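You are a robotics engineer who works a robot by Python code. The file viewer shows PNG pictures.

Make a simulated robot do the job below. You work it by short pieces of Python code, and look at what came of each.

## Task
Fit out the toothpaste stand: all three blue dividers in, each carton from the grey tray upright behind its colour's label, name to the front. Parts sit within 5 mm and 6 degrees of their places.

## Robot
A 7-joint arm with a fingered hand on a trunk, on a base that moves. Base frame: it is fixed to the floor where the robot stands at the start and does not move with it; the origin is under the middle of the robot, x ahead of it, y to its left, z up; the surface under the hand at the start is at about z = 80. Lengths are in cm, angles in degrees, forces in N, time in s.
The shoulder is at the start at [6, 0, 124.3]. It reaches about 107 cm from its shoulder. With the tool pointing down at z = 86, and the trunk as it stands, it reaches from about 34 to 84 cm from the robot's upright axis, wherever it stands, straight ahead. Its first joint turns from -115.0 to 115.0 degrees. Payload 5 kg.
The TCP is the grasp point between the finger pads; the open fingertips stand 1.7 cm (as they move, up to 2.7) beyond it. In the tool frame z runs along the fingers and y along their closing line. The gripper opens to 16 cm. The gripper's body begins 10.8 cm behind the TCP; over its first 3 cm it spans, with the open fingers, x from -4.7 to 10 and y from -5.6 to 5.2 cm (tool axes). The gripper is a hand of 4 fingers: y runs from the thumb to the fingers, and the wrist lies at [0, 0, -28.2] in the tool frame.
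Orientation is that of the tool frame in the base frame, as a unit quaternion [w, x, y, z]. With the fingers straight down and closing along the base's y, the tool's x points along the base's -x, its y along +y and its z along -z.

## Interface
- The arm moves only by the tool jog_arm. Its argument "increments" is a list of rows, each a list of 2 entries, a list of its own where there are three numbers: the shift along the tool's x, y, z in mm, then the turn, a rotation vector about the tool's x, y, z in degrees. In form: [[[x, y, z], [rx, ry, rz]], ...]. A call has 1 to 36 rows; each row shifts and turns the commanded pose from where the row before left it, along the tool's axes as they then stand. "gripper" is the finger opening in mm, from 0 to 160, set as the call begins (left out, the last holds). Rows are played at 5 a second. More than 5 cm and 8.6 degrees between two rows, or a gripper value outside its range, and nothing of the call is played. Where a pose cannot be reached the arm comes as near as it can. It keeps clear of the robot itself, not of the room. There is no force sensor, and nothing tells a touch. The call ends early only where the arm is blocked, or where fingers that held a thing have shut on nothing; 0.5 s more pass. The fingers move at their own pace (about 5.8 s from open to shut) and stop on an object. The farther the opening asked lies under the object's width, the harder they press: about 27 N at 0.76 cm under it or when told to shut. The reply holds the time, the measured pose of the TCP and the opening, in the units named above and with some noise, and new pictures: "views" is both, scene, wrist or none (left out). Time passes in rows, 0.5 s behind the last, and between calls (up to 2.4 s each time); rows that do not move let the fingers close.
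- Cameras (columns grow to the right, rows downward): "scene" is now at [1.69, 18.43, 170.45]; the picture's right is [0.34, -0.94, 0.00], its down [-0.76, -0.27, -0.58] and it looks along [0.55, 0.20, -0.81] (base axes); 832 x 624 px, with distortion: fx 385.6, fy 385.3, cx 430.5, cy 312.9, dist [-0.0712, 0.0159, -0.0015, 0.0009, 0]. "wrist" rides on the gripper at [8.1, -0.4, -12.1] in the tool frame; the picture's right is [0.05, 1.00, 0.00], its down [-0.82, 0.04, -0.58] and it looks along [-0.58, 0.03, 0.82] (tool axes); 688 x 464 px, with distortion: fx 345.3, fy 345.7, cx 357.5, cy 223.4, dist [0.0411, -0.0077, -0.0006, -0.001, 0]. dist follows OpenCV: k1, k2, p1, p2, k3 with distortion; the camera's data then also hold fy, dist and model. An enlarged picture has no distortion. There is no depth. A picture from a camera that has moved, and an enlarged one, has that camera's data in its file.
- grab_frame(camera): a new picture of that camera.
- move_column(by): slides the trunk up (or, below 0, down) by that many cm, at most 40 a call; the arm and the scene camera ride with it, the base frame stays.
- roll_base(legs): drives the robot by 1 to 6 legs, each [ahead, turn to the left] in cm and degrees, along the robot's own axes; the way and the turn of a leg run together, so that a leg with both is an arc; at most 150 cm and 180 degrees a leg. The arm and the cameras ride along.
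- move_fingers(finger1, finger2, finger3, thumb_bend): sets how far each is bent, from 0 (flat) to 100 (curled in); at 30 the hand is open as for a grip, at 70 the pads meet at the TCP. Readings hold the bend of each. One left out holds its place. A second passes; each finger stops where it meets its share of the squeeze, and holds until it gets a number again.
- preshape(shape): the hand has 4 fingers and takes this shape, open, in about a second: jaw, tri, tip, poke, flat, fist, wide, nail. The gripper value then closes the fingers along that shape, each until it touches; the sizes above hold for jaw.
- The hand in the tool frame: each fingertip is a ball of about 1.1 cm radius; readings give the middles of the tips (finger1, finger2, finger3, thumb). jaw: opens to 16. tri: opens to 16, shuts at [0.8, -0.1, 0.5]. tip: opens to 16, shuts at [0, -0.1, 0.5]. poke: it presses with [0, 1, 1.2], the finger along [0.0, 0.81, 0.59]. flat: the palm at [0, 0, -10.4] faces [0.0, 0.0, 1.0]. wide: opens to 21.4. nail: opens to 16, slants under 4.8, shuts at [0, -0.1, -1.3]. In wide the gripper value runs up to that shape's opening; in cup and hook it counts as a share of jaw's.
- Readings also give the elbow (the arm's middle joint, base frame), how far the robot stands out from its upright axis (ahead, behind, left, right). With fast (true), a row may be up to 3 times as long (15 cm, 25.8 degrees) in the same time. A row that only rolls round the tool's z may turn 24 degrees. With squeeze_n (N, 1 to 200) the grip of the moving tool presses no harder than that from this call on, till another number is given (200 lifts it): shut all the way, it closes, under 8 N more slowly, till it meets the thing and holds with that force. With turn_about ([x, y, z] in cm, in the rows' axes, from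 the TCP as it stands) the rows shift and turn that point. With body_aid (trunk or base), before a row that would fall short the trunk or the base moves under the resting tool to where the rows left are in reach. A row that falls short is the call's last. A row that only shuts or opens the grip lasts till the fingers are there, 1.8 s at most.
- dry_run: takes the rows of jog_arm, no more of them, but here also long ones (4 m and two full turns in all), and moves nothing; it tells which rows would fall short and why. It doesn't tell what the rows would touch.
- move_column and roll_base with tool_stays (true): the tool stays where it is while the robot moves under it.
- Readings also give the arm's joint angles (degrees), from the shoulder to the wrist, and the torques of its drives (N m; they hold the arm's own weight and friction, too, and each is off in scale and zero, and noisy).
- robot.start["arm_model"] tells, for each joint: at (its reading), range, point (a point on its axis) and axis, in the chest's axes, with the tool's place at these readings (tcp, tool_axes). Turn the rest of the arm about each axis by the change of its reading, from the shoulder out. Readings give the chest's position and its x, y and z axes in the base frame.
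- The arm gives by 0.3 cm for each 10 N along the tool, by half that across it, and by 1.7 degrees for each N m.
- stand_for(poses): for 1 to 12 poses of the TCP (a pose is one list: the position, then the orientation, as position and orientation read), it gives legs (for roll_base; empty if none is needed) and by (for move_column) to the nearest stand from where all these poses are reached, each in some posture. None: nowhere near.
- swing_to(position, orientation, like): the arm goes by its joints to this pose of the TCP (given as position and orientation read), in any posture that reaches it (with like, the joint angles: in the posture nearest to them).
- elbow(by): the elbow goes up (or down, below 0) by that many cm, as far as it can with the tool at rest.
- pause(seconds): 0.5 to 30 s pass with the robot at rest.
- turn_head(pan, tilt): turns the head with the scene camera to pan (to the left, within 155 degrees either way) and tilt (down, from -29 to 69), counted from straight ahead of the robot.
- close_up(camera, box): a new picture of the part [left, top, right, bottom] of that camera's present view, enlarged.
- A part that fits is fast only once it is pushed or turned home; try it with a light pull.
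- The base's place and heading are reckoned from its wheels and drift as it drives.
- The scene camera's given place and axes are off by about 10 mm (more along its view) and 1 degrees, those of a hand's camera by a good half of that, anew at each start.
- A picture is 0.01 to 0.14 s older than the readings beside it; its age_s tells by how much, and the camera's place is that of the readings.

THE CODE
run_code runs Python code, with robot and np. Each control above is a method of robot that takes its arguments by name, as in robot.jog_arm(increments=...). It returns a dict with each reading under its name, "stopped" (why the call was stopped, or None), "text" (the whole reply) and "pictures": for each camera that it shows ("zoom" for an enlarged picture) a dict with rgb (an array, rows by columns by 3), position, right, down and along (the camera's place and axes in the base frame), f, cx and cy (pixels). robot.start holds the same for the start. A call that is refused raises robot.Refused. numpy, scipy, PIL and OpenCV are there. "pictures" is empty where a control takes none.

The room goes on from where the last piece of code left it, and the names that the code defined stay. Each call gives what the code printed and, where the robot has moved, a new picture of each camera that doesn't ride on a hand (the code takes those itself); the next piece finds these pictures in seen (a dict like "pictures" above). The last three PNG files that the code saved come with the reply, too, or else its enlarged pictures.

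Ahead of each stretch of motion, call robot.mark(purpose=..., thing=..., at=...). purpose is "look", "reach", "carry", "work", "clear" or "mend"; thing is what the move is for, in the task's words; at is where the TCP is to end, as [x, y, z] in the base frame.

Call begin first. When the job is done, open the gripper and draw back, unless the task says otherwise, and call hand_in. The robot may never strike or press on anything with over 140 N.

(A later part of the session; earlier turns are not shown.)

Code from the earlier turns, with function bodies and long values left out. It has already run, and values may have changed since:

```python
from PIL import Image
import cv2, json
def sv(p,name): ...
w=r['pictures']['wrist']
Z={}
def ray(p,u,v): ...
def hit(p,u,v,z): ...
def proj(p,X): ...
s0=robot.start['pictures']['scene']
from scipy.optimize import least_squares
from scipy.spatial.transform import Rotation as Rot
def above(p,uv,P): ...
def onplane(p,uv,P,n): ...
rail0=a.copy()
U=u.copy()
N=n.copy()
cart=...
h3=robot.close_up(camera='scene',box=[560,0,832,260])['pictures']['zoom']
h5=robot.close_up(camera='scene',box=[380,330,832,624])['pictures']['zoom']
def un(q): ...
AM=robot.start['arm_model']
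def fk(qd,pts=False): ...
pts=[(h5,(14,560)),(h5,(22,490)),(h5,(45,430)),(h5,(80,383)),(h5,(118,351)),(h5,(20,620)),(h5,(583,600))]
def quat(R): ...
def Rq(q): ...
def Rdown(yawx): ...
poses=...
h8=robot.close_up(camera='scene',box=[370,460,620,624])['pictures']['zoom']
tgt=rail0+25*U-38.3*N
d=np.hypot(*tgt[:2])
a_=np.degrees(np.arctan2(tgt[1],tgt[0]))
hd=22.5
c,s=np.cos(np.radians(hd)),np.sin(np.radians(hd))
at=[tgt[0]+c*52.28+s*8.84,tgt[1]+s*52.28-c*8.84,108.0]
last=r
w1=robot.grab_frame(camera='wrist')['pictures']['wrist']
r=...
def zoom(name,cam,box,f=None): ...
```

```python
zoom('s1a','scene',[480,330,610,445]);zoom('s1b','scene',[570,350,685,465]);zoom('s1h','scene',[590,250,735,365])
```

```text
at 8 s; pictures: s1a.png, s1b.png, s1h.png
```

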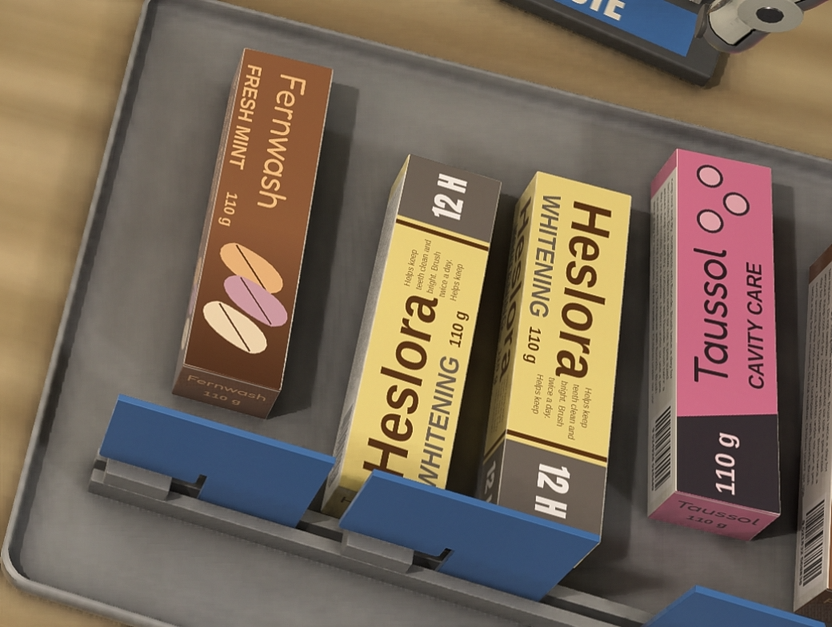

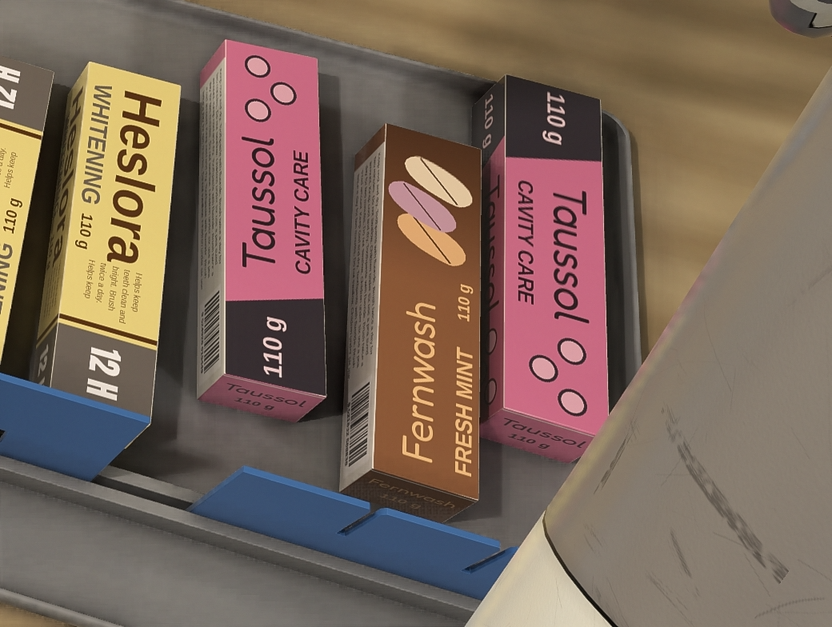

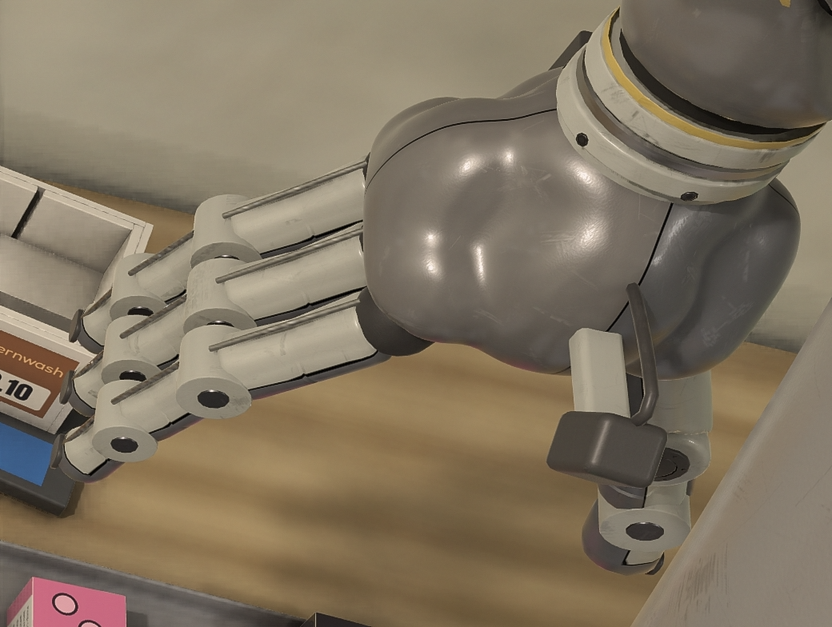

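```python
for k in ('l','m','r','s','d1','d2','z1','z2'): Z[k]['cam']='scene';Z[k]['grp']='S0'
for k in ('s1s','s1a','s1b','s1h'): Z[k]['grp']='S1'
for k in ('w1s','w1c'): Z[k]['grp']='W1'
OBS={}
def ob(v,**kw): OBS.setdefault(v,{}).update(kw)
ob('s',BL=(129,56),BR=(751,121),FR=(696,395),FL=(43,324),FLb=(73,508),FRb=(697,577))
ob('s1s',BL=(278,65),BR=(702,229),FL=(193,238),FLb=(150,343))
ob('w1s',BL=(465,441),BR=(112,388),FL=(561,283),FR=(165,217),FRb=(160,120),FLb=(510,183))
for k,(im,p) in cart.items():
    ob(im,**{k+'_fl':p[0],k+'_fr':p[1]})
    if k not in('Y1','Y2'): ob(im,**{k+'_nr':p[2],k+'_nl':p[3]})
ob('m',Y2_nr=(405,461))
ob('s1a',B1_fl=(245,48),B1_fr=(333,69),B1_nr=(279,391),B1_nl=(183,365),Y1_fl=(409,155),Y1_fr=(501,182),Y2_fl=(538,172),Y2_fr=(632,194),P1_fl=(677,149),P1_fr=(771,167),P1_nr=(780,514),P1_nl=(676,492))
ob('s1b',Y2_fl=(89,62),Y2_fr=(181,85),P1_fl=(226,40),P1_fr=(317,58),P1_nr=(326,395),P1_nl=(225,374),B2_fl=(386,124),B2_fr=(481,148),B2_nr=(479,500),B2_nl=(373,470),P2_fl=(506,75),P2_fr=(601,98),P2_nl=(503,408))
ob('w1c',P2_fr=(73,291),P2_fl=(135,291),B2_fr=(142,229),B2_fl=(208,229),P1_fr=(257,267),P1_fl=(322,264),Y2_fr=(354,216),Y2_fl=(420,217),Y1_fr=(447,199),Y1_fl=(514,203),B1_fr=(564,255))
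ob('d1',S1l=(44,274),S1r=(374,256),S2l=(430,252),S2r=(758,235))
ob('d2',Ll=(96,276),Lr=(757,241))
ob('s1a',S1l=(118,400),S1r=(332,462),S2l=(371,475),S2r=(598,541),Ll=(695,592))
ob('s1b',Ll=(244,472),S2r=(149,424))
PAR=dict(sx=81.4,sy=55.7,syaw=11.3,SW=16.8,SD=10.1,szt=87.95,szb=81.2,CL=17.5,CW=4.4,cz=83.75,rx=rail0[0]+.6*N[0],ry=rail0[1]+.6*N[1],ryaw=23.3,Lu=8.57,LW=15.8,Lz=87.85,S1u=35.9,S2u=25.3,SWd=9.07,Sz=89.7)
for k,(im,p) in cart.items():
    q=np.array([hit(Z[im],*x,83.75) for x in p]);PAR[k+'x'],PAR[k+'y']=q[:2].mean(0)[:2];PAR[k+'a']=23.3
PRI={'Lu':(8.57,0.01)}
def addpri(pref,sig):
    for i,s in enumerate(sig):
        if pref+str(i) not in PAR: PAR[pref+str(i)]=0.;PRI[pref+str(i)]=(0,s)
addpri('scene',[.6,.6,1.,.6,.6,.6]);addpri('wrist',[.35,.35,.55,.35,.35,.35]);addpri('S0',[1,1,.02,.01,.01,1.5])
def vec(P,pref): return np.array([P.get(pref+str(i),0.) for i in range(6)])
def ax(a): a=np.radians(a);return np.array([np.cos(a),np.sin(a),0]),np.array([-np.sin(a),np.cos(a),0])
EZ=np.array([0,0,1.])
def st(P,f,l,z): n,u=ax(P['syaw']);return np.array([P['sx'],P['sy'],z])+n*f+u*l
EXTRA={}
def point(P,k):
    if k in EXTRA: return EXTRA[k](P)
    if k[:2] in('BL','BR','FL','FR'): return st(P,P['SD']/2*(1 if k[0]=='B' else -1),P['SW']/2*(1 if k[1]=='L' else -1),P['szb'] if k.endswith('b') else P['szt'])
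    if '_' in k:
        c,e=k.split('_');n,u=ax(P[c+'a']);return np.array([P[c+'x'],P[c+'y'],P['cz']-(P['CT'] if len(e)>2 else 0)])-n*P['CL']*(e[0]=='n')+u*P['CW']/2*(1 if e[1]=='l' else -1)
    n,u=ax(P['ryaw']);s=1 if k[-1]=='l' else -1
    if k[0]=='L': return np.array([P['rx'],P['ry'],P['Lz']])+u*(P['Lu']+s*P['LW']/2)
    return np.array([P['rx'],P['ry'],P['Sz']])+u*(P[k[:2]+'u']+s*P['SWd']/2)
def cal(p,P=None):
    P=P or PAR;e=vec(P,p['cam']);R=np.stack([p['right'],p['down'],p['along']],1)
    o=np.array(p['position'])+R@e[:3];R=R@Rot.from_rotvec(np.radians(e[3:])).as_matrix()
    g=vec(P,p.get('grp','-'));o=o+g[:3];R=Rot.from_rotvec(np.radians(g[3:])).as_matrix()@R
    q={k:v for k,v in p.items()};q.update(position=o,right=R[:,0],down=R[:,1],along=R[:,2]);return q
def pj(p,X):
    if 'dist' in p: return proj(p,X)
    X=np.atleast_2d(X)-p['position'];z=X@p['along'];return np.stack([p['cx']+p['f']*(X@p['right'])/z,p['cy']+p['f']*(X@p['down'])/z],1)
def BA(show=True):
    global COV
    for v in OBS:
        g=Z[v].get('grp')
        if g: addpri(g,[.04,.04,.04,.08,.08,.08] if Z[v]['cam']=='wrist' else [.02,.02,.02,.01,.01,.01])
    keys=list(PAR)
    def res(x,det=False):
        P=dict(zip(keys,x));out=[];D={}
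        for v,o in OBS.items():
            e=pj(cal(Z[v],P),np.array([point(P,k) for k in o]))-np.array(list(o.values()));out.append(e.ravel()/1.0);D[v]=e
        out.append(np.array([(P[k]-m)/s for k,(m,s) in PRI.items()]))
        return D if det else np.concatenate(out)
    r=least_squares(res,[PAR[k] for k in keys],loss='soft_l1',f_scale=2);PAR.update(zip(keys,map(float,r.x)))
    sd=dict(zip(keys,np.sqrt(np.diag(np.linalg.pinv(r.jac.T@r.jac)))))
    if show:
        for v,e in res(r.x,True).items(): print(v,'rms %.2f'%np.sqrt((e**2).mean()),[(k,x.round(1)) for k,x in zip(OBS[v],e) if np.abs(x).max()>2.2])
        print(', '.join('%s %.2f±%.2f'%(k,PAR[k],sd[k]) for k in keys if not(k in PRI and PRI[k][1]<.1)))
BA()
```

```text
s rms 0.43 []
s1s rms 0.40 []
w1s rms 0.48 []
l rms 0.49 []
m rms 0.50 []
r rms 0.48 []
s1a rms 0.95 [('Ll', array([-0.5, -2.4]))]
s1b rms 0.86 []
w1c rms 0.53 []
d1 rms 0.67 []
d2 rms 1.19 [('Ll', array([2.4, 0.2]))]
sx 77.12±0.64, sy 55.04±0.45, syaw 11.88±0.30, SW 16.34±0.20, SD 9.75±0.12, szt 88.47±0.71, szb 81.80±0.78, CL 17.04±0.21, CW 4.30±0.05, cz 84.17±0.74, rx 49.95±0.42, ry 18.20±0.37, ryaw 23.70±0.31, LW 15.47±0.19, Lz 88.15±0.72, S1u 35.49±0.33, S2u 25.06±0.20, SWd 8.89±0.11, Sz 89.96±0.70, B1x 55.85±0.47, B1y 59.59±0.44, B1a 25.07±0.32, Y1x 56.02±0.46, Y1y 50.35±0.39, Y1a 21.25±0.71, Y2x 59.32±0.48, Y2y 45.37±0.37, Y2a 23.77±0.34, P1x 64.89±0.53, P1y 41.07±0.37, P1a 27.30±0.32, B2x 65.64±0.54, B2y 33.17±0.36, B2a 23.16±0.32, P2x 71.89±0.60, P2y 29.99±0.38, P2a 22.88±0.33, scene0 -0.14±0.47, scene1 0.57±0.42, scene2 0.12±0.71, scene3 -0.77±0.17, scene4 -0.14±0.19, scene5 -0.36±0.25, wrist0 -0.03±0.33, wrist1 0.17±0.33, wrist2 -0.05±0.53, wrist3 0.28±0.21, wrist4 -0.15±0.24, wrist5 0.06±0.25, S00 -0.55±0.24, S01 0.17±0.48, S05 0.05±0.06
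at 8 s; pictures: none, as the robot has not moved
```

```python
from scipy.spatial.transform import Slerp
CMD=[np.array(last['position'],float),Rq(last['orientation'])]
LOG=[]
def plan(wps,step=3.5,ang=7.5,blend=0.0,ease=True):
    # wps: list of (pos,R); returns dense poses at 5 Hz along a corner-blended path
    Pw=np.array([CMD[0]]+[np.array(w[0],float) for w in wps]);Rw=[CMD[1]]
    for w in wps: Rw.append(w[1] if w[1] is not None else Rw[-1])
    Rw=Rot.from_matrix(np.array(Rw))
    c=[max(np.linalg.norm(Pw[i+1]-Pw[i])/(wps[i][2] if len(wps[i])>2 else step),np.degrees((Rw[i].inv()*Rw[i+1]).magnitude())/ang,1e-3) for i in range(len(wps))]
    T=np.r_[0,np.cumsum(c)];sl=Slerp(T,Rw);h=max(blend,0.8 if ease else 0)
    n=max(1,int(np.ceil(T[-1]+2*h)));out=[]
    for t in np.linspace(-h,T[-1]+h,n+1)[1:]:
        ts=np.clip(t+np.linspace(-h,h,21),0,T[-1])
        out.append((np.array([np.interp(ts,T,Pw[:,i]).mean() for i in range(3)]),sl(ts).mean().as_matrix()))
    return out
def rows_of(ps):
    p,R=CMD;rows=[]
    for q,Q in ps:
        rows.append([[float(x) for x in R.T@(q-p)*10],[float(x) for x in np.degrees(Rot.from_matrix(R.T@Q).as_rotvec())]]);p,R=q,Q
    return rows
def report(r):
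    global last;last=r
    e=np.array(r['position'])-CMD[0];er=np.degrees(Rot.from_matrix(Rq(r['orientation'])@CMD[1].T).as_rotvec())
    print('t',r['time'],'stopped',r['stopped'],'pos',r['position'],'err',e,er,'gap',r['finger_gap'])
    print('  '+' | '.join(l for l in r['text'].split('\n') if l.split(':')[0] in('bend','fingertips','joint angles','joint torques','elbow') or ':' not in l))
def play(ps,**kw):
    while ps:
        a,ps=ps[:36],ps[36:]
        r=robot.jog_arm(increments=rows_of(a),**kw);kw.pop('gripper',None);CMD[0],CMD[1]=a[-1];report(r)
        if r['stopped']: print(r['text']);CMD[0],CMD[1]=np.array(r['position']),Rq(r['orientation']);raise RuntimeError('stopped')
    return r
def go(wps,step=3.5,ang=7.5,blend=0.0,ease=True,**kw): return play(plan(wps,step,ang,blend,ease),**kw)
def dry(wps,**kw):
    ps=plan(wps,**kw);k=int(np.ceil(len(ps)/36));ps=ps[::-1][::k][::-1];print(len(ps),robot.dry_run(increments=rows_of(ps))['text'])
def hold(n,**kw): return play([(CMD[0].copy(),CMD[1].copy())]*n,**kw)
def mark(p,t,at): robot.mark(purpose=p,thing=t,at=[round(float(x),2) for x in at])
Lc=(point(PAR,'Ll')+point(PAR,'Lr'))/2+ax(PAR['ryaw'])[0]*0.15
pre=Lc+[0,0,5.5];Rg=Rdown(PAR['ryaw']+90)
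wps=[(pre+[0,0,4],Rg),(pre,Rg,2.5)]
dry(wps,blend=1.5)
```

```text
17 every row is in reach
fingertips at the last pose, as now bent (base frame): [[53.6, 32.4, 92.9], [54.8, 29.6, 92.9], [56.0, 26.9, 92.9], [38.1, 22.3, 93.1]]
at 8 s; pictures: scene
```

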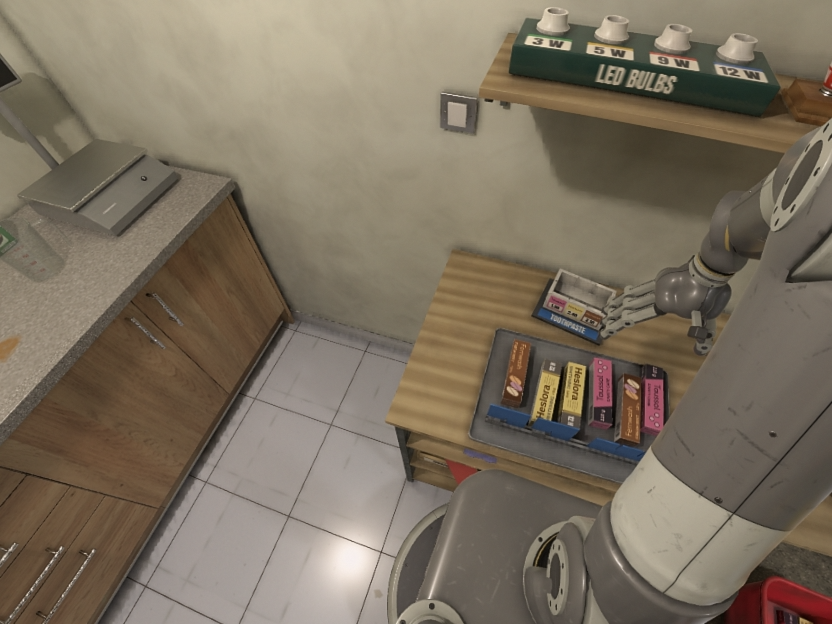

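```python
mark('reach','long blue divider',pre)
go(wps,blend=1.5,gripper=30)
def frame(name,cam='wrist',grp=None):
    Z[name]=robot.grab_frame(camera=cam)['pictures'][cam];Z[name]['cam']=cam;sv(Z[name],name+'.png')
    if grp: Z[name]['grp']=grp
    if cam=='wrist': LOG.append((last,Z[name],CMD[0].copy(),CMD[1].copy()))
    return Z[name]
def zoom(name,cam,box,grp=None):
    Z[name]=robot.close_up(camera=cam,box=[int(x) for x in box])['pictures']['zoom']; Z[name]['cam']=cam; sv(Z[name],name+'.png')
    if grp: Z[name]['grp']=grp
    return Z[name]
frame('w2',grp='W2');
```

```text
t 11.5 stopped None pos [46.44, 25.95, 93.57] err [-0.2  -0.16 -0.08] [0.03 0.25 0.38] gap 2.89
  bend: [63.0, 63.0, 63.0, 63.0] | fingertips: [[3.01, 2.5, 0.74], [0.0, 2.48, 0.63], [-2.95, 2.51, 0.69], [-0.05, -2.83, 0.38]] | joint angles: [-3.2, 26.9, -30.4, 140.0, 33.2, 24.5, -71.0] | joint torques: [0.66, -16.25, -1.52, -4.06, -0.05, -0.13, -0.01] | elbow: [32.16, 35.26, 157.13]
at 11 s; pictures: scene, w2.png
```

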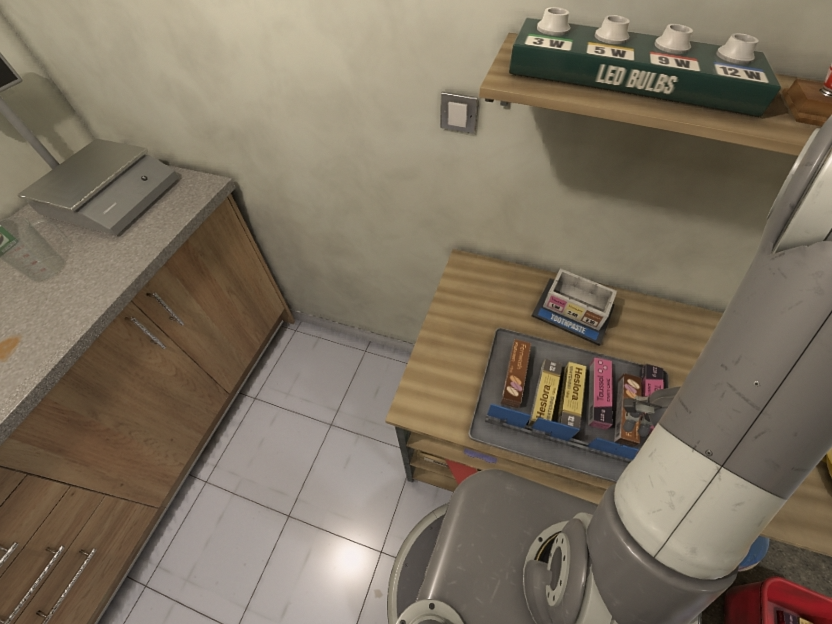

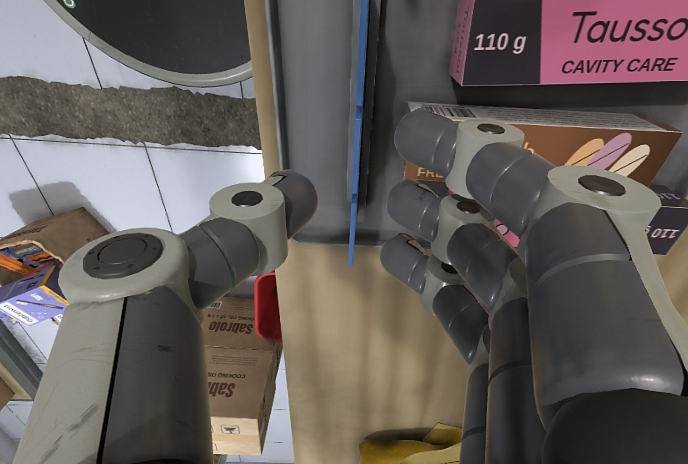

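```python
zoom('w2a','wrist',[400,0,688,270],'W2');zoom('w2b','wrist',[255,90,455,290],'W2');zoom('s2s','scene',[538,262,626,335],'S1')
def toolcam(p,pos,R):
    return R.T@(p['position']-pos),R.T@np.stack([p['right'],p['down'],p['along']],1)
print(toolcam(w,np.array(robot.start['position']),Rq(robot.start['orientation'])))
print(toolcam(w1,np.array([59.11,37.07,108.09]),Rq([0.001, -0.183, 0.983, -0.001])))
print(toolcam(Z['w2'],np.array(last['position']),Rq(last['orientation'])))
for k in ('P1_nr','B2_nl','B2_fl','P2_fr','P2_fl'): print(k,pj(cal(Z['w2a']),point(PAR,k)))
print('Lr',pj(cal(Z['w2b']),point(PAR,'Lr')))
for k in ('BL','BR','FL','FR','FLb','FRb'): print(k,pj(cal(Z['s2s']),point(PAR,k)))
print(Z['s2s']['position'],Z['s2s']['along']*100)
```

```text
(array([  8.06,  -0.3 , -12.15]), array([[ 0.05, -0.81, -0.58],
       [ 1.  ,  0.04,  0.03],
       [ 0.  , -0.58,  0.82]]))
(array([  8.27,  -0.41, -11.96]), array([[ 0.05, -0.82, -0.58],
       [ 1.  ,  0.04,  0.03],
       [-0.  , -0.58,  0.82]]))
(array([  8.13,  -0.5 , -12.  ]), array([[ 0.05, -0.82, -0.58],
       [ 1.  ,  0.04,  0.03],
       [ 0.  , -0.58,  0.82]]))
P1_nr [[257.78 143.67]]
B2_nl [[173.14 197.05]]
B2_fl [[627.35 226.61]]
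P2_fr [[596.41 432.5 ]]
P2_fl [[654.22 355.15]]
Lr [[346.06 400.33]]
BL [[223.44  59.14]]
BR [[717.97 249.28]]
FL [[124.69 259.93]]
FR [[639.   468.74]]
FLb [[ 74.   382.85]]
FRb [[559.1 586.1]]
[  1.96  44.1  170.45] [ 44.08  38.25 -81.2 ]
at 11 s; pictures: w2a.png, w2b.png, s2s.png
```

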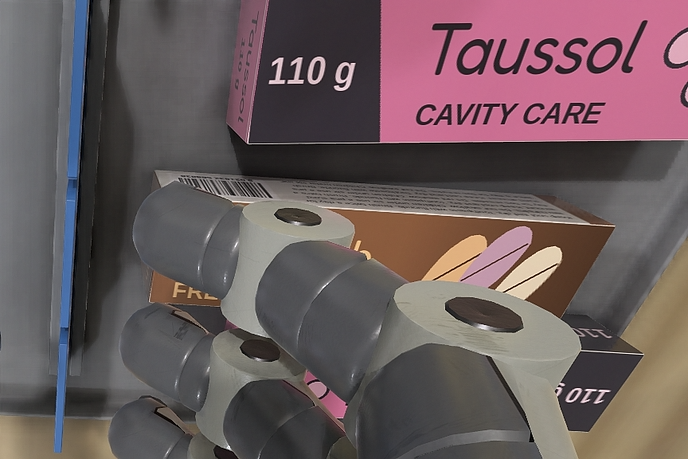

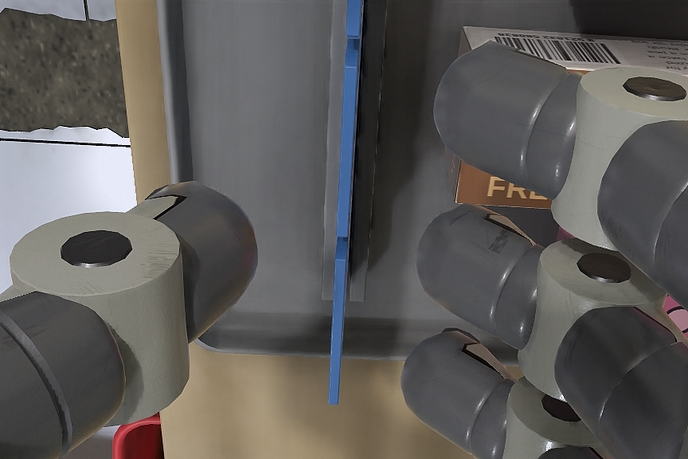

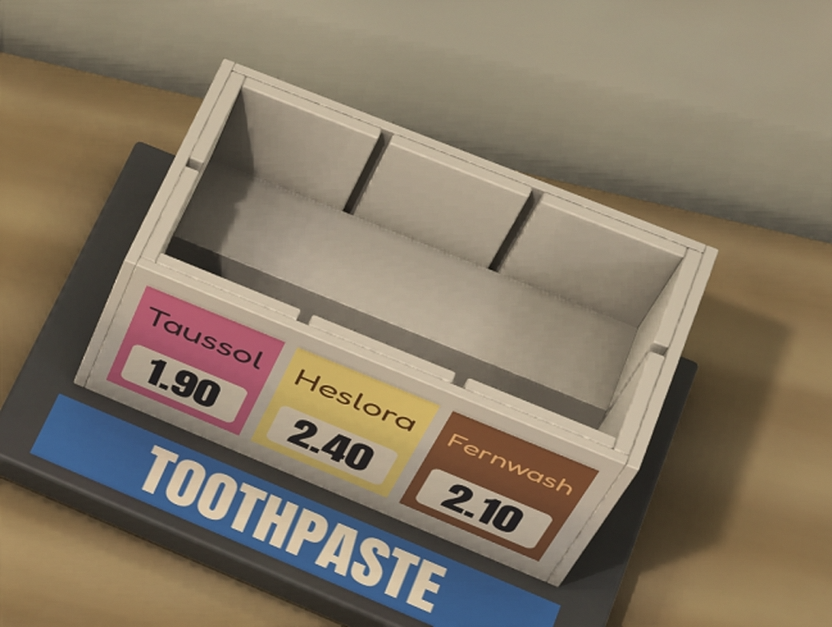

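```python
ob('w2a',P1_nr=(248,143),B2_nl=(163,194),B2_fl=(616,226),P2_fr=(587,431),P2_fl=(644,354),B2_nr=(149,303))
del OBS['w2a']['B2_nl']
ob('w2b',Lr=(329,404))
Z['s2s']['grp']='S2'
ob('s2s',BL=(223,60),BR=(718,250),FL=(124,261),FR=(639,470),FLb=(74,383),FRb=(559,587))
BA()
MT=np.array([8.13,-0.41,-12.06])
MR=Rot.from_matrix([toolcam(w,0,np.array(AM['tool_axes']).T)[1],toolcam(w1,0,Rq([0.001, -0.183, 0.983, -0.001]))[1],toolcam(Z['w2'],0,Rq(last['orientation']))[1]]).mean().as_matrix()
def tool(p):
    R=np.stack([p['right'],p['down'],p['along']],1)@MR.T; return p['position']-R@MT,R
def overlay(name,segs=(),balls=(),out='o.png',sc=2):
    p=cal(Z[name]);im=cv2.resize(np.ascontiguousarray(Z[name]['rgb']).astype(np.uint8),None,fx=sc,fy=sc,interpolation=cv2.INTER_CUBIC)
    f=lambda x:tuple(int(round(((v+.5)*sc-.5)*16)) for v in x)
    for sg in segs:
        q=pj(p,np.array(sg))
        for i in range(len(q)-1): cv2.line(im,f(q[i]),f(q[i+1]),(0,255,0),1,cv2.LINE_AA,4)
    for c,r in balls:
        d=c-p['position'];L=np.linalg.norm(d);d/=L;a=np.cross(d,[.3,.5,.8]);a/=np.linalg.norm(a);b=np.cross(d,a);t=np.linspace(0,6.283,40)[:,None]
        q=pj(p,c+r/np.sqrt(1-r*r/L/L)*(np.cos(t)*a+np.sin(t)*b))
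        for i in range(39): cv2.line(im,f(q[i]),f(q[i+1]),(255,0,0),1,cv2.LINE_AA,4)
    Image.fromarray(im).save(out)
tp,tR=tool(Z['w2b']);print(tp,tp-CMD[0])
tips=np.array([[3,2.5,.68],[0,2.5,.68],[-3,2.5,.68],[0,-2.8,.4]])
overlay('w2b',[[point(PAR,'Ll'),point(PAR,'Lr')]],[(tp+tR@t,r) for t,r in zip(tips,[1.1,1.1,1.1,1.3])])
def toolpt(name,uv,x):
    tp,tR=tool(Z[name]);return tR.T@(onplane(cal(Z[name]),uv,tp+tR[:,0]*x,tR[:,0])-tp)
print('f1 dist',toolpt('w2',(490,129),4.15),'f2 dist',toolpt('w2',(468,207),1.15),'f1 mid',toolpt('w2',(601,184),4.2),'th dist',toolpt('w2',(247,198),1.35),'th mid',toolpt('w2',(121,253),1.45))
```

```text
s rms 0.46 []
s1s rms 0.41 []
w1s rms 0.56 []
l rms 0.54 []
m rms 0.48 []
r rms 0.60 []
s1a rms 1.01 [('S1r', array([2.2, 2.4]))]
s1b rms 0.82 []
w1c rms 0.53 []
d1 rms 0.99 []
d2 rms 0.72 []
w2a rms 0.57 []
w2b rms 0.61 []
s2s rms 0.25 []
sx 76.84±0.25, sy 55.12±0.21, syaw 11.86±0.30, SW 16.35±0.11, SD 9.74±0.07, szt 88.55±0.49, szb 81.88±0.52, CL 17.03±0.12, CW 4.30±0.03, cz 84.24±0.49, rx 49.55±0.13, ry 18.28±0.11, ryaw 23.58±0.30, LW 15.46±0.11, Lz 88.43±0.47, S1u 35.43±0.18, S2u 25.03±0.11, SWd 8.87±0.06, Sz 90.18±0.47, B1x 55.59±0.15, B1y 59.67±0.16, B1a 25.06±0.31, Y1x 55.76±0.12, Y1y 50.43±0.11, Y1a 21.24±0.71, Y2x 59.05±0.13, Y2y 45.46±0.11, Y2a 23.72±0.33, P1x 64.62±0.15, P1y 41.15±0.12, P1a 27.30±0.31, B2x 65.38±0.16, B2y 33.26±0.12, B2a 23.18±0.31, P2x 71.62±0.21, P2y 30.07±0.15, P2a 22.89±0.31, scene0 -0.34±0.27, scene1 0.58±0.36, scene2 -0.02±0.52, scene3 -0.80±0.14, scene4 -0.15±0.18, scene5 -0.35±0.25, wrist0 0.04±0.10, wrist1 0.07±0.25, wrist2 -0.19±0.35, wrist3 0.31±0.18, wrist4 0.02±0.21, wrist5 0.13±0.25, S00 -0.62±0.22, S01 0.12±0.27, S05 0.03±0.05
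[46.33 25.89 93.51] [-0.31 -0.22 -0.14]
f1 dist [ 4.15  4.5  -0.42] f2 dist [ 1.15  4.35 -0.77] f1 mid [ 4.2   6.05 -4.39] th dist [ 1.35 -4.13 -1.11] th mid [ 1.45 -6.73 -4.54]
at 11 s; pictures: o.png
```

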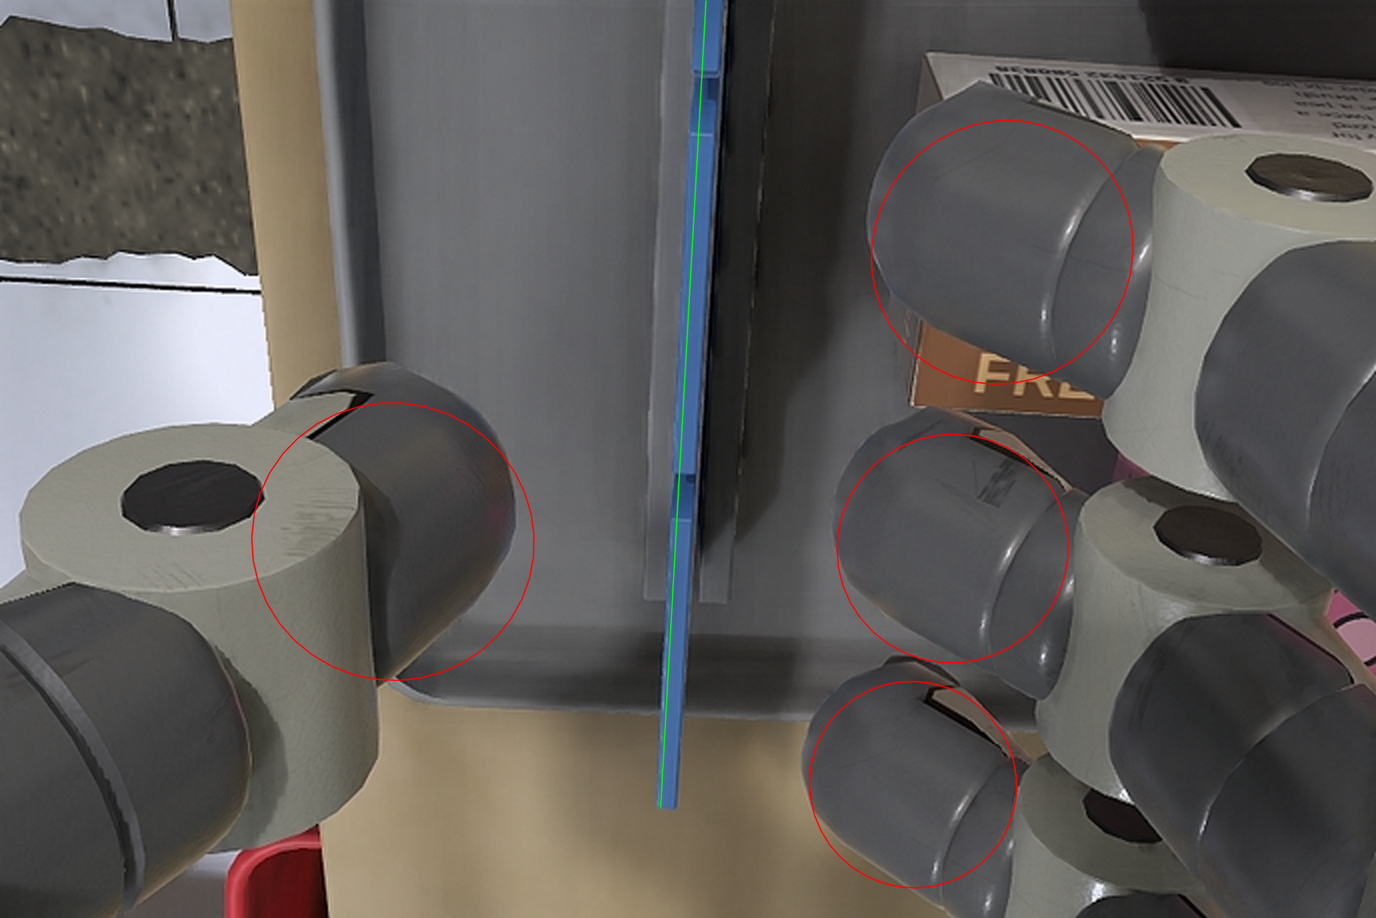

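```python
OFF=[np.zeros(3),np.eye(3)]
def sync():
    p=robot.grab_frame(camera='wrist')['pictures']['wrist'];tp,tR=tool(p);OFF[0]=tp-CMD[0];OFF[1]=tR@CMD[1].T
    print('actual',tp,'off',OFF[0],np.degrees(Rot.from_matrix(OFF[1]).as_rotvec()));return tp,tR
def T(p,R,*a): return (np.array(p)-OFF[0],OFF[1].T@R)+a
def rx(a): return Rot.from_euler('x',a,degrees=True).as_matrix()
def ry(a): return Rot.from_euler('y',a,degrees=True).as_matrix()
def rz(a): return Rot.from_euler('z',a,degrees=True).as_matrix()
sync()
Nn,Uu=ax(PAR['ryaw'])
Lc=(point(PAR,'Ll')+point(PAR,'Lr'))/2+Nn*0.125
Rg=Rdown(PAR['ryaw']+90)@rx(-4.0);print(Rg[:,1],Rg[:,2])
g=Lc-[0,0,1.4]-Rg@np.array([0,0,.52])
mark('reach','long blue divider',g)
go([T(g,Rg,1.3)],gripper=18)
tp,tR=sync();print(tp-g)
frame('w3',grp='W3');zoom('w3a','wrist',[400,0,688,270],'W3');zoom('w3b','wrist',[255,90,455,400],'W3');
```

```text
actual [46.33 25.89 93.51] off [-0.31 -0.22 -0.14] [-0.02  0.31  0.25]
[0.91 0.4  0.07] [ 0.06  0.03 -1.  ]
t 13.3 stopped None pos [46.38, 26.34, 87.46] err [-0.13 -0.04 -0.23] [-0.13 -0.01  0.27] gap 1.81
  bend: [65.0, 65.0, 65.0, 65.0] | fingertips: [[2.99, 2.07, 0.66], [-0.01, 2.01, 0.67], [-2.97, 2.04, 0.73], [0.09, -2.12, 0.34]] | joint angles: [26.5, 33.3, 0.0, 141.7, 56.2, 2.5, -86.2] | joint torques: [0.82, -19.24, 1.35, -1.54, -0.18, -0.11, -0.03] | elbow: [37.06, 26.11, 154.59]
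actual [46.28 26.21 87.61] off [-0.23 -0.18 -0.08] [-0.07  0.09  0.27]
[0.08 0.04 0.06]
at 13 s; pictures: scene, w3.png, w3a.png, w3b.png
```

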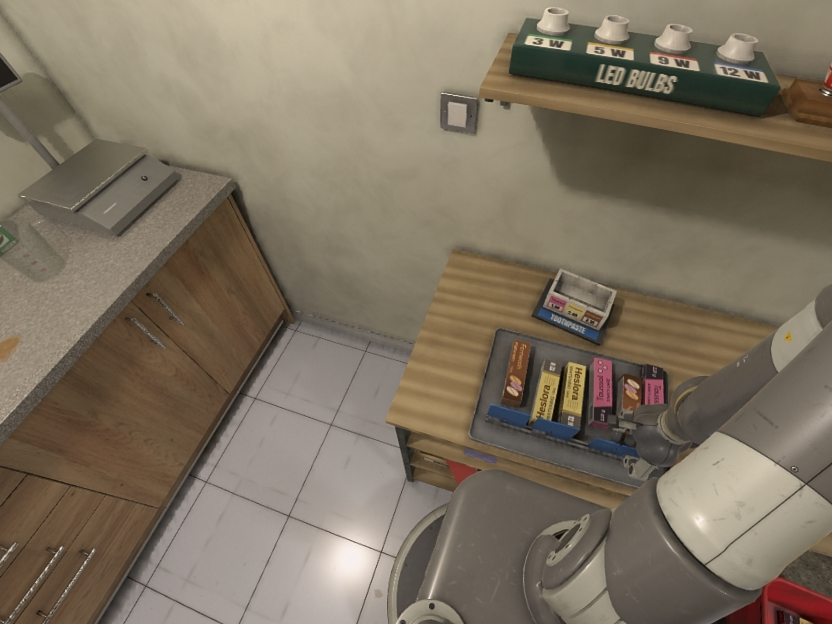

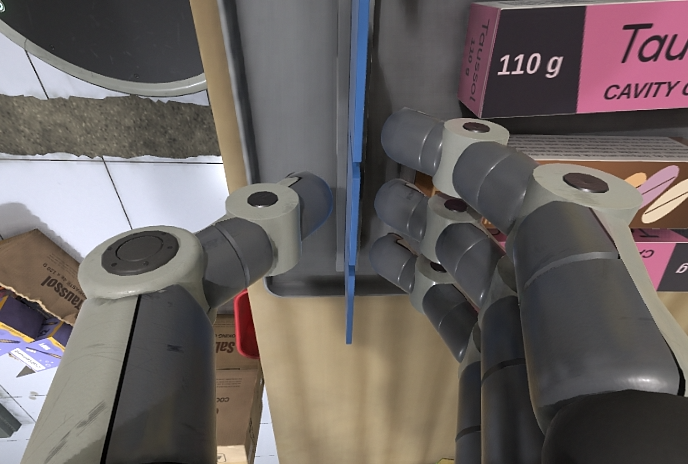

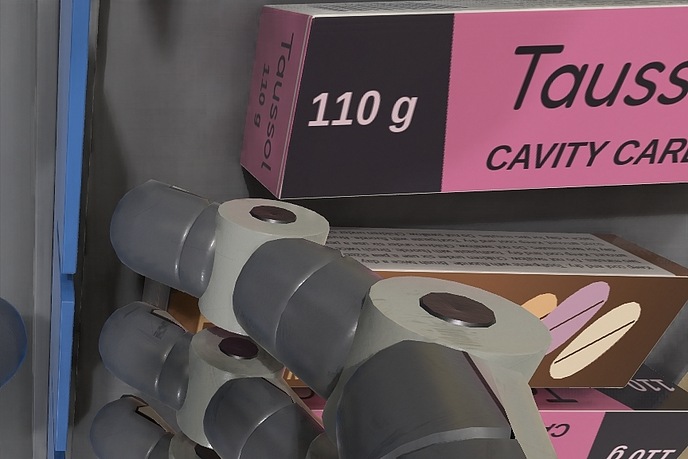

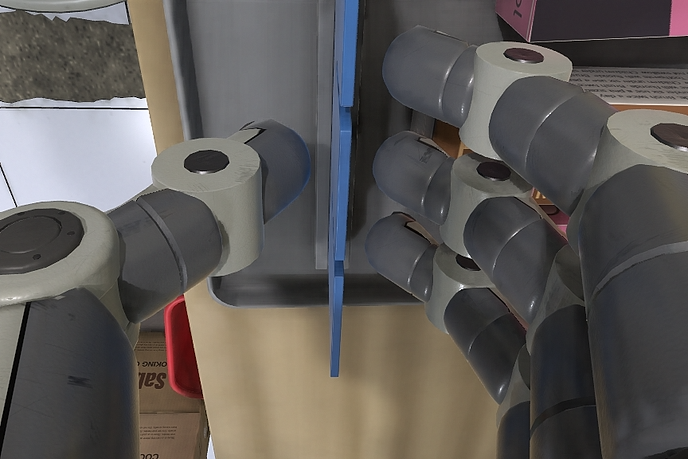

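```python
PAR['CT']=3.4
ob('w3a',P1_nr=(279,198),P1_nl=(313,15),B2_fl=(676,276),P1_nlb=(263,5),P1_nrb=(240,164),B2_flb=(592,234))
del OBS['w3a']['B2_fl'],OBS['w3a']['B2_flb']
ob('w3b',Lr=(330,377))
ob('w2a',P1_nrb=(226,122),B2_nlb=(154,170))
ob('d2',P1_nlb=(91,220),P1_nrb=(259,203),P1_nl=(93,152),P1_nr=(264,133))
ob('s1b',P1_nlb=(197,399))
BA()
hold(1,gripper=0,squeeze_n=14)
frame('w4',grp='W4');zoom('s4','scene',[580,390,700,490],'S4');
```

```text
s rms 0.46 []
s1s rms 0.40 []
w1s rms 0.53 []
l rms 0.55 []
m rms 0.49 []
r rms 0.58 []
s1a rms 1.04 [('S1r', array([2.3, 2.4])), ('S2r', array([0.7, 2.2]))]
s1b rms 0.81 []
w1c rms 0.52 []
d1 rms 1.07 []
d2 rms 0.63 []
w2a rms 0.44 []
w2b rms 0.44 []
s2s rms 0.26 []
w3a rms 0.52 []
w3b rms 0.31 []
sx 76.93±0.20, sy 55.17±0.18, syaw 11.87±0.30, SW 16.39±0.08, SD 9.77±0.06, szt 88.26±0.41, szb 81.57±0.42, CL 17.08±0.09, CW 4.32±0.02, cz 83.94±0.40, rx 49.53±0.13, ry 18.25±0.09, ryaw 23.57±0.30, LW 15.50±0.08, Lz 88.21±0.39, S1u 35.49±0.13, S2u 25.06±0.08, SWd 8.89±0.05, Sz 89.94±0.39, B1x 55.62±0.14, B1y 59.74±0.13, B1a 25.07±0.31, Y1x 55.79±0.11, Y1y 50.47±0.10, Y1a 21.25±0.72, Y2x 59.10±0.10, Y2y 45.48±0.09, Y2a 23.72±0.33, P1x 64.67±0.12, P1y 41.17±0.11, P1a 27.29±0.30, B2x 65.44±0.12, B2y 33.25±0.11, B2a 23.19±0.30, P2x 71.70±0.15, P2y 30.05±0.14, P2a 22.89±0.31, scene0 -0.43±0.25, scene1 0.66±0.34, scene2 -0.02±0.45, scene3 -0.81±0.13, scene4 -0.16±0.18, scene5 -0.36±0.24, wrist0 0.05±0.09, wrist1 0.03±0.22, wrist2 -0.03±0.32, wrist3 0.41±0.15, wrist4 -0.01±0.20, wrist5 0.11±0.24, S00 -0.62±0.22, S01 0.02±0.20, S05 0.02±0.05, CT 3.48±0.04
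t 14.4 stopped None pos [46.38, 26.38, 87.48] err [-0.13 -0.   -0.21] [-0.03 -0.08  0.28] gap 0.0
  bend: [71.0, 70.0, 70.0, 70.0] | fingertips: [[3.06, 0.92, 0.5], [-0.05, 0.94, 0.62], [-3.04, 0.85, 0.59], [0.01, -1.29, 0.42]] | joint angles: [26.7, 33.3, 0.2, 141.7, 56.1, 2.5, -86.2] | joint torques: [0.96, -18.92, 0.57, -2.13, -0.02, -0.11, -0.04] | elbow: [36.99, 26.36, 154.22]
at 14 s; pictures: scene, w4.png, s4.png
```

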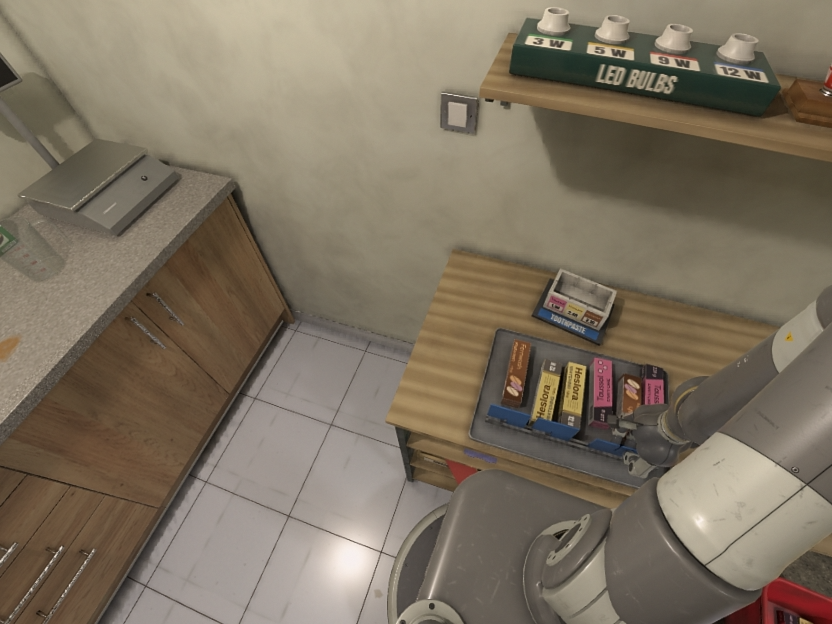

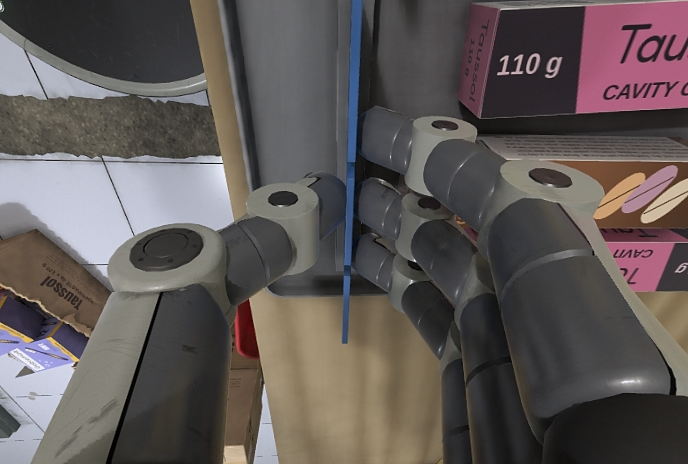

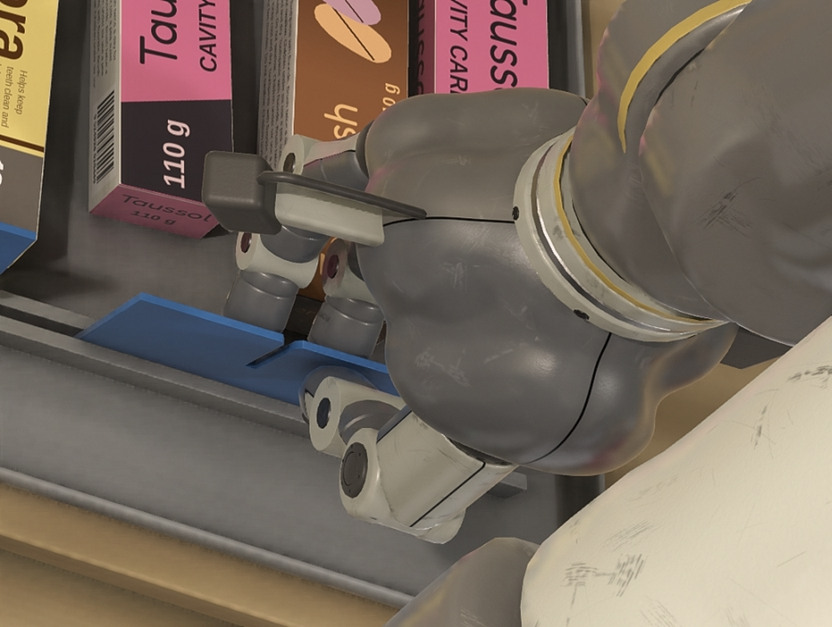

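```python
h3['cam']='scene';h3['grp']='S0';s0['cam']='scene';s0['grp']='S0'
Nn,Uu=ax(PAR['ryaw']);R0=np.array([PAR['rx'],PAR['ry'],0])
def un(q): return np.array([(q-R0)@Uu,(q-R0)@Nn,q[2]])
print('wall',un(hit(cal(s0),255,354,0)),'table back',un(hit(cal(s0),286,236,80.2)),'stand',un(st(PAR,0,0,88)))
W=R0+Nn*53.3
q=onplane(cal(h3),(600,40),W,Nn);f=hit(cal(h3),600,152,q[2]);print('shelf front',un(f), un(onplane(cal(h3),(600,172),f,Nn)))
tp,tR=sync()
Rp=Rdown(PAR['syaw']+90)@rx(-4.0)
over=st(PAR,0,0,PAR['szt']+1.6+6.9)
wps=[T(tp+[0,0,2.5],tR,1.0),T(tp+[0,0,9.5],tR,3),T(over-Nn*8+[0,0,1],Rp),T(over,Rp,2)]
dry(wps,blend=1.2)
```

```text
wall [103.26  53.19   0.  ] table back [62.63 51.81 80.2 ] stand [22.88 39.88 88.  ]
shelf front [-48.52  28.51 141.59] [-49.67  28.51 140.16]
actual [46.28 26.25 87.63] off [-0.23 -0.14 -0.06] [-0.05  0.05  0.3 ]
22 every row is in reach
fingertips at the last pose, as now bent (base frame): [[77.3, 58.4, 96.1], [77.9, 55.5, 96.1], [78.5, 52.5, 96.1], [75.8, 55.0, 96.2]]
at 14 s; pictures: scene
```

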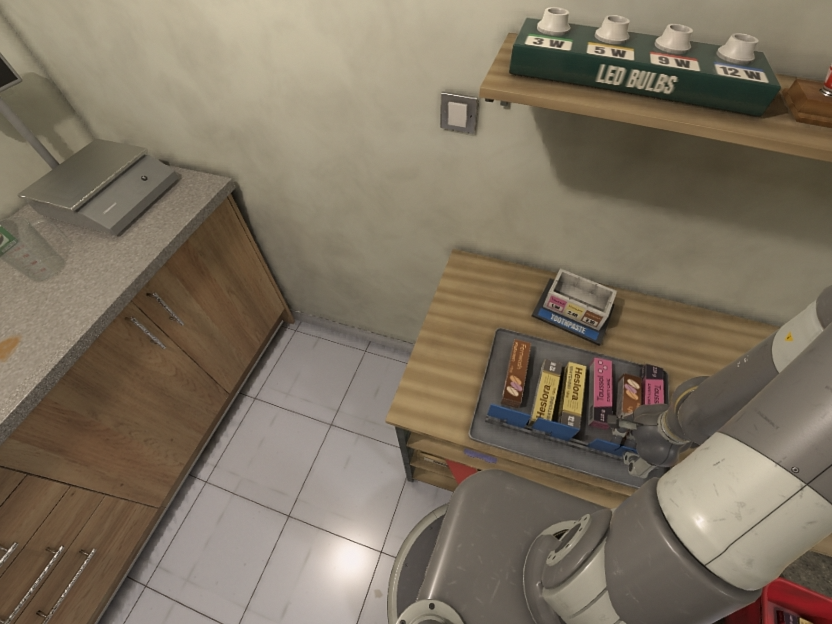

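```python
mark('carry','long blue divider',over)
gL=(tp.copy(),tR.copy())
go(wps,blend=1.2)
tp,tR=sync();print(tp-over)
frame('w5',grp='W5');zoom('s5','scene',[535,240,645,335],'S5');
```

```text
t 19.9 stopped None pos [76.96, 55.26, 96.79] err [-0.2  -0.05 -0.02] [ 0.12 -0.08  0.13] gap 0.0
  bend: [71.0, 71.0, 71.0, 70.0] | fingertips: [[2.98, 0.77, 0.58], [-0.05, 0.94, 0.62], [-3.04, 0.85, 0.59], [0.01, -1.29, 0.42]] | joint angles: [-22.3, 58.7, -36.3, 72.4, 18.7, 65.6, -27.1] | joint torques: [1.21, -32.71, -6.16, -8.6, -0.1, -0.3, -0.04] | elbow: [39.27, 51.17, 141.81]
actual [76.85 55.17 96.8 ] off [-0.31 -0.14 -0.01] [ 0.16 -0.17  0.13]
[-0.08 -0.    0.04]
at 20 s; pictures: scene, w5.png, s5.png
```

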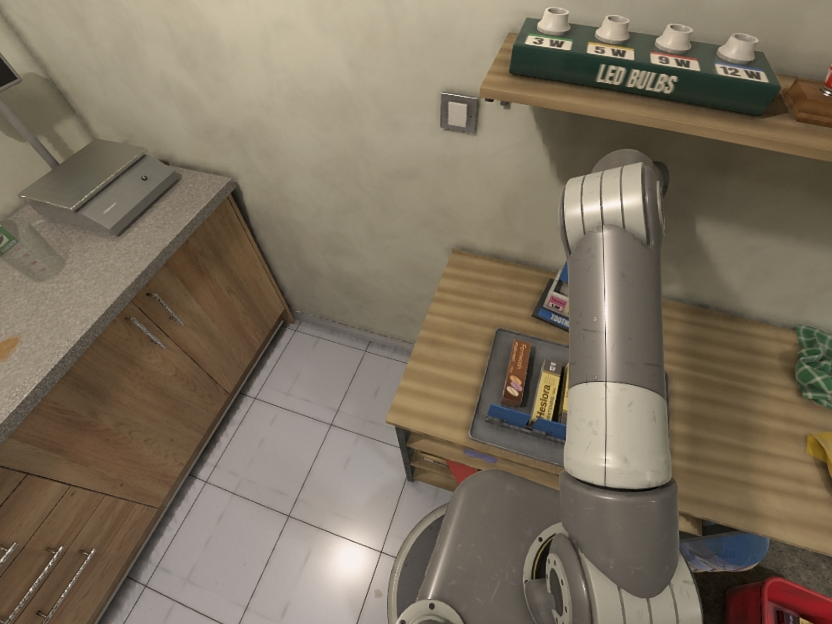

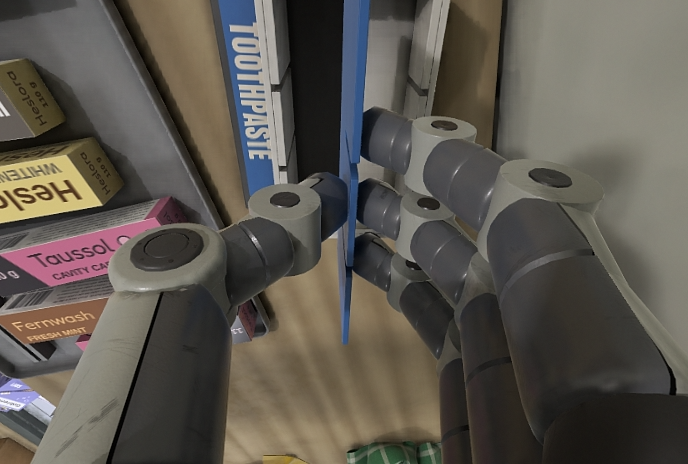

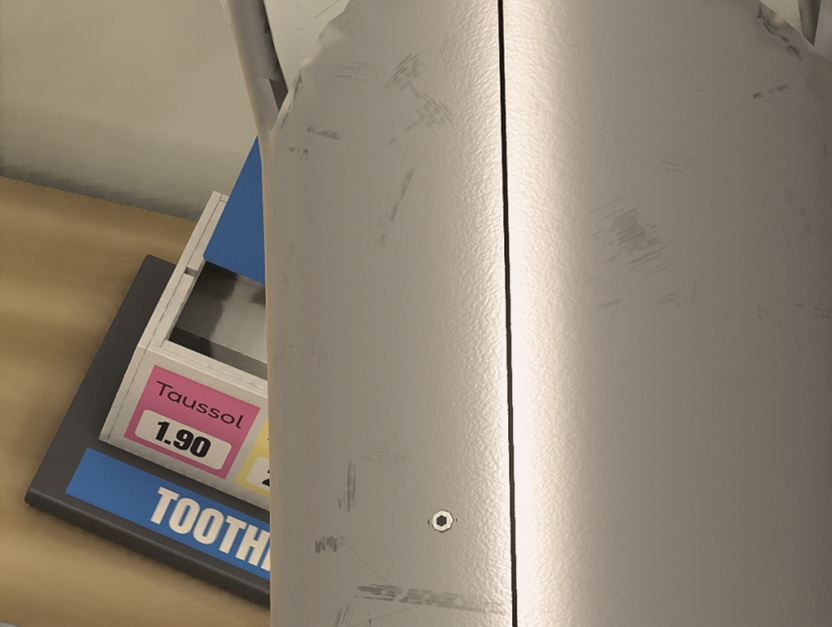

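```python
zoom('w5a','wrist',[235,0,475,160],'W5');zoom('w5b','wrist',[255,215,455,355],'W5');zoom('s5b','scene',[530,250,600,320],'S5');
```

```text
at 20 s; pictures: w5a.png, w5b.png, s5b.png
```

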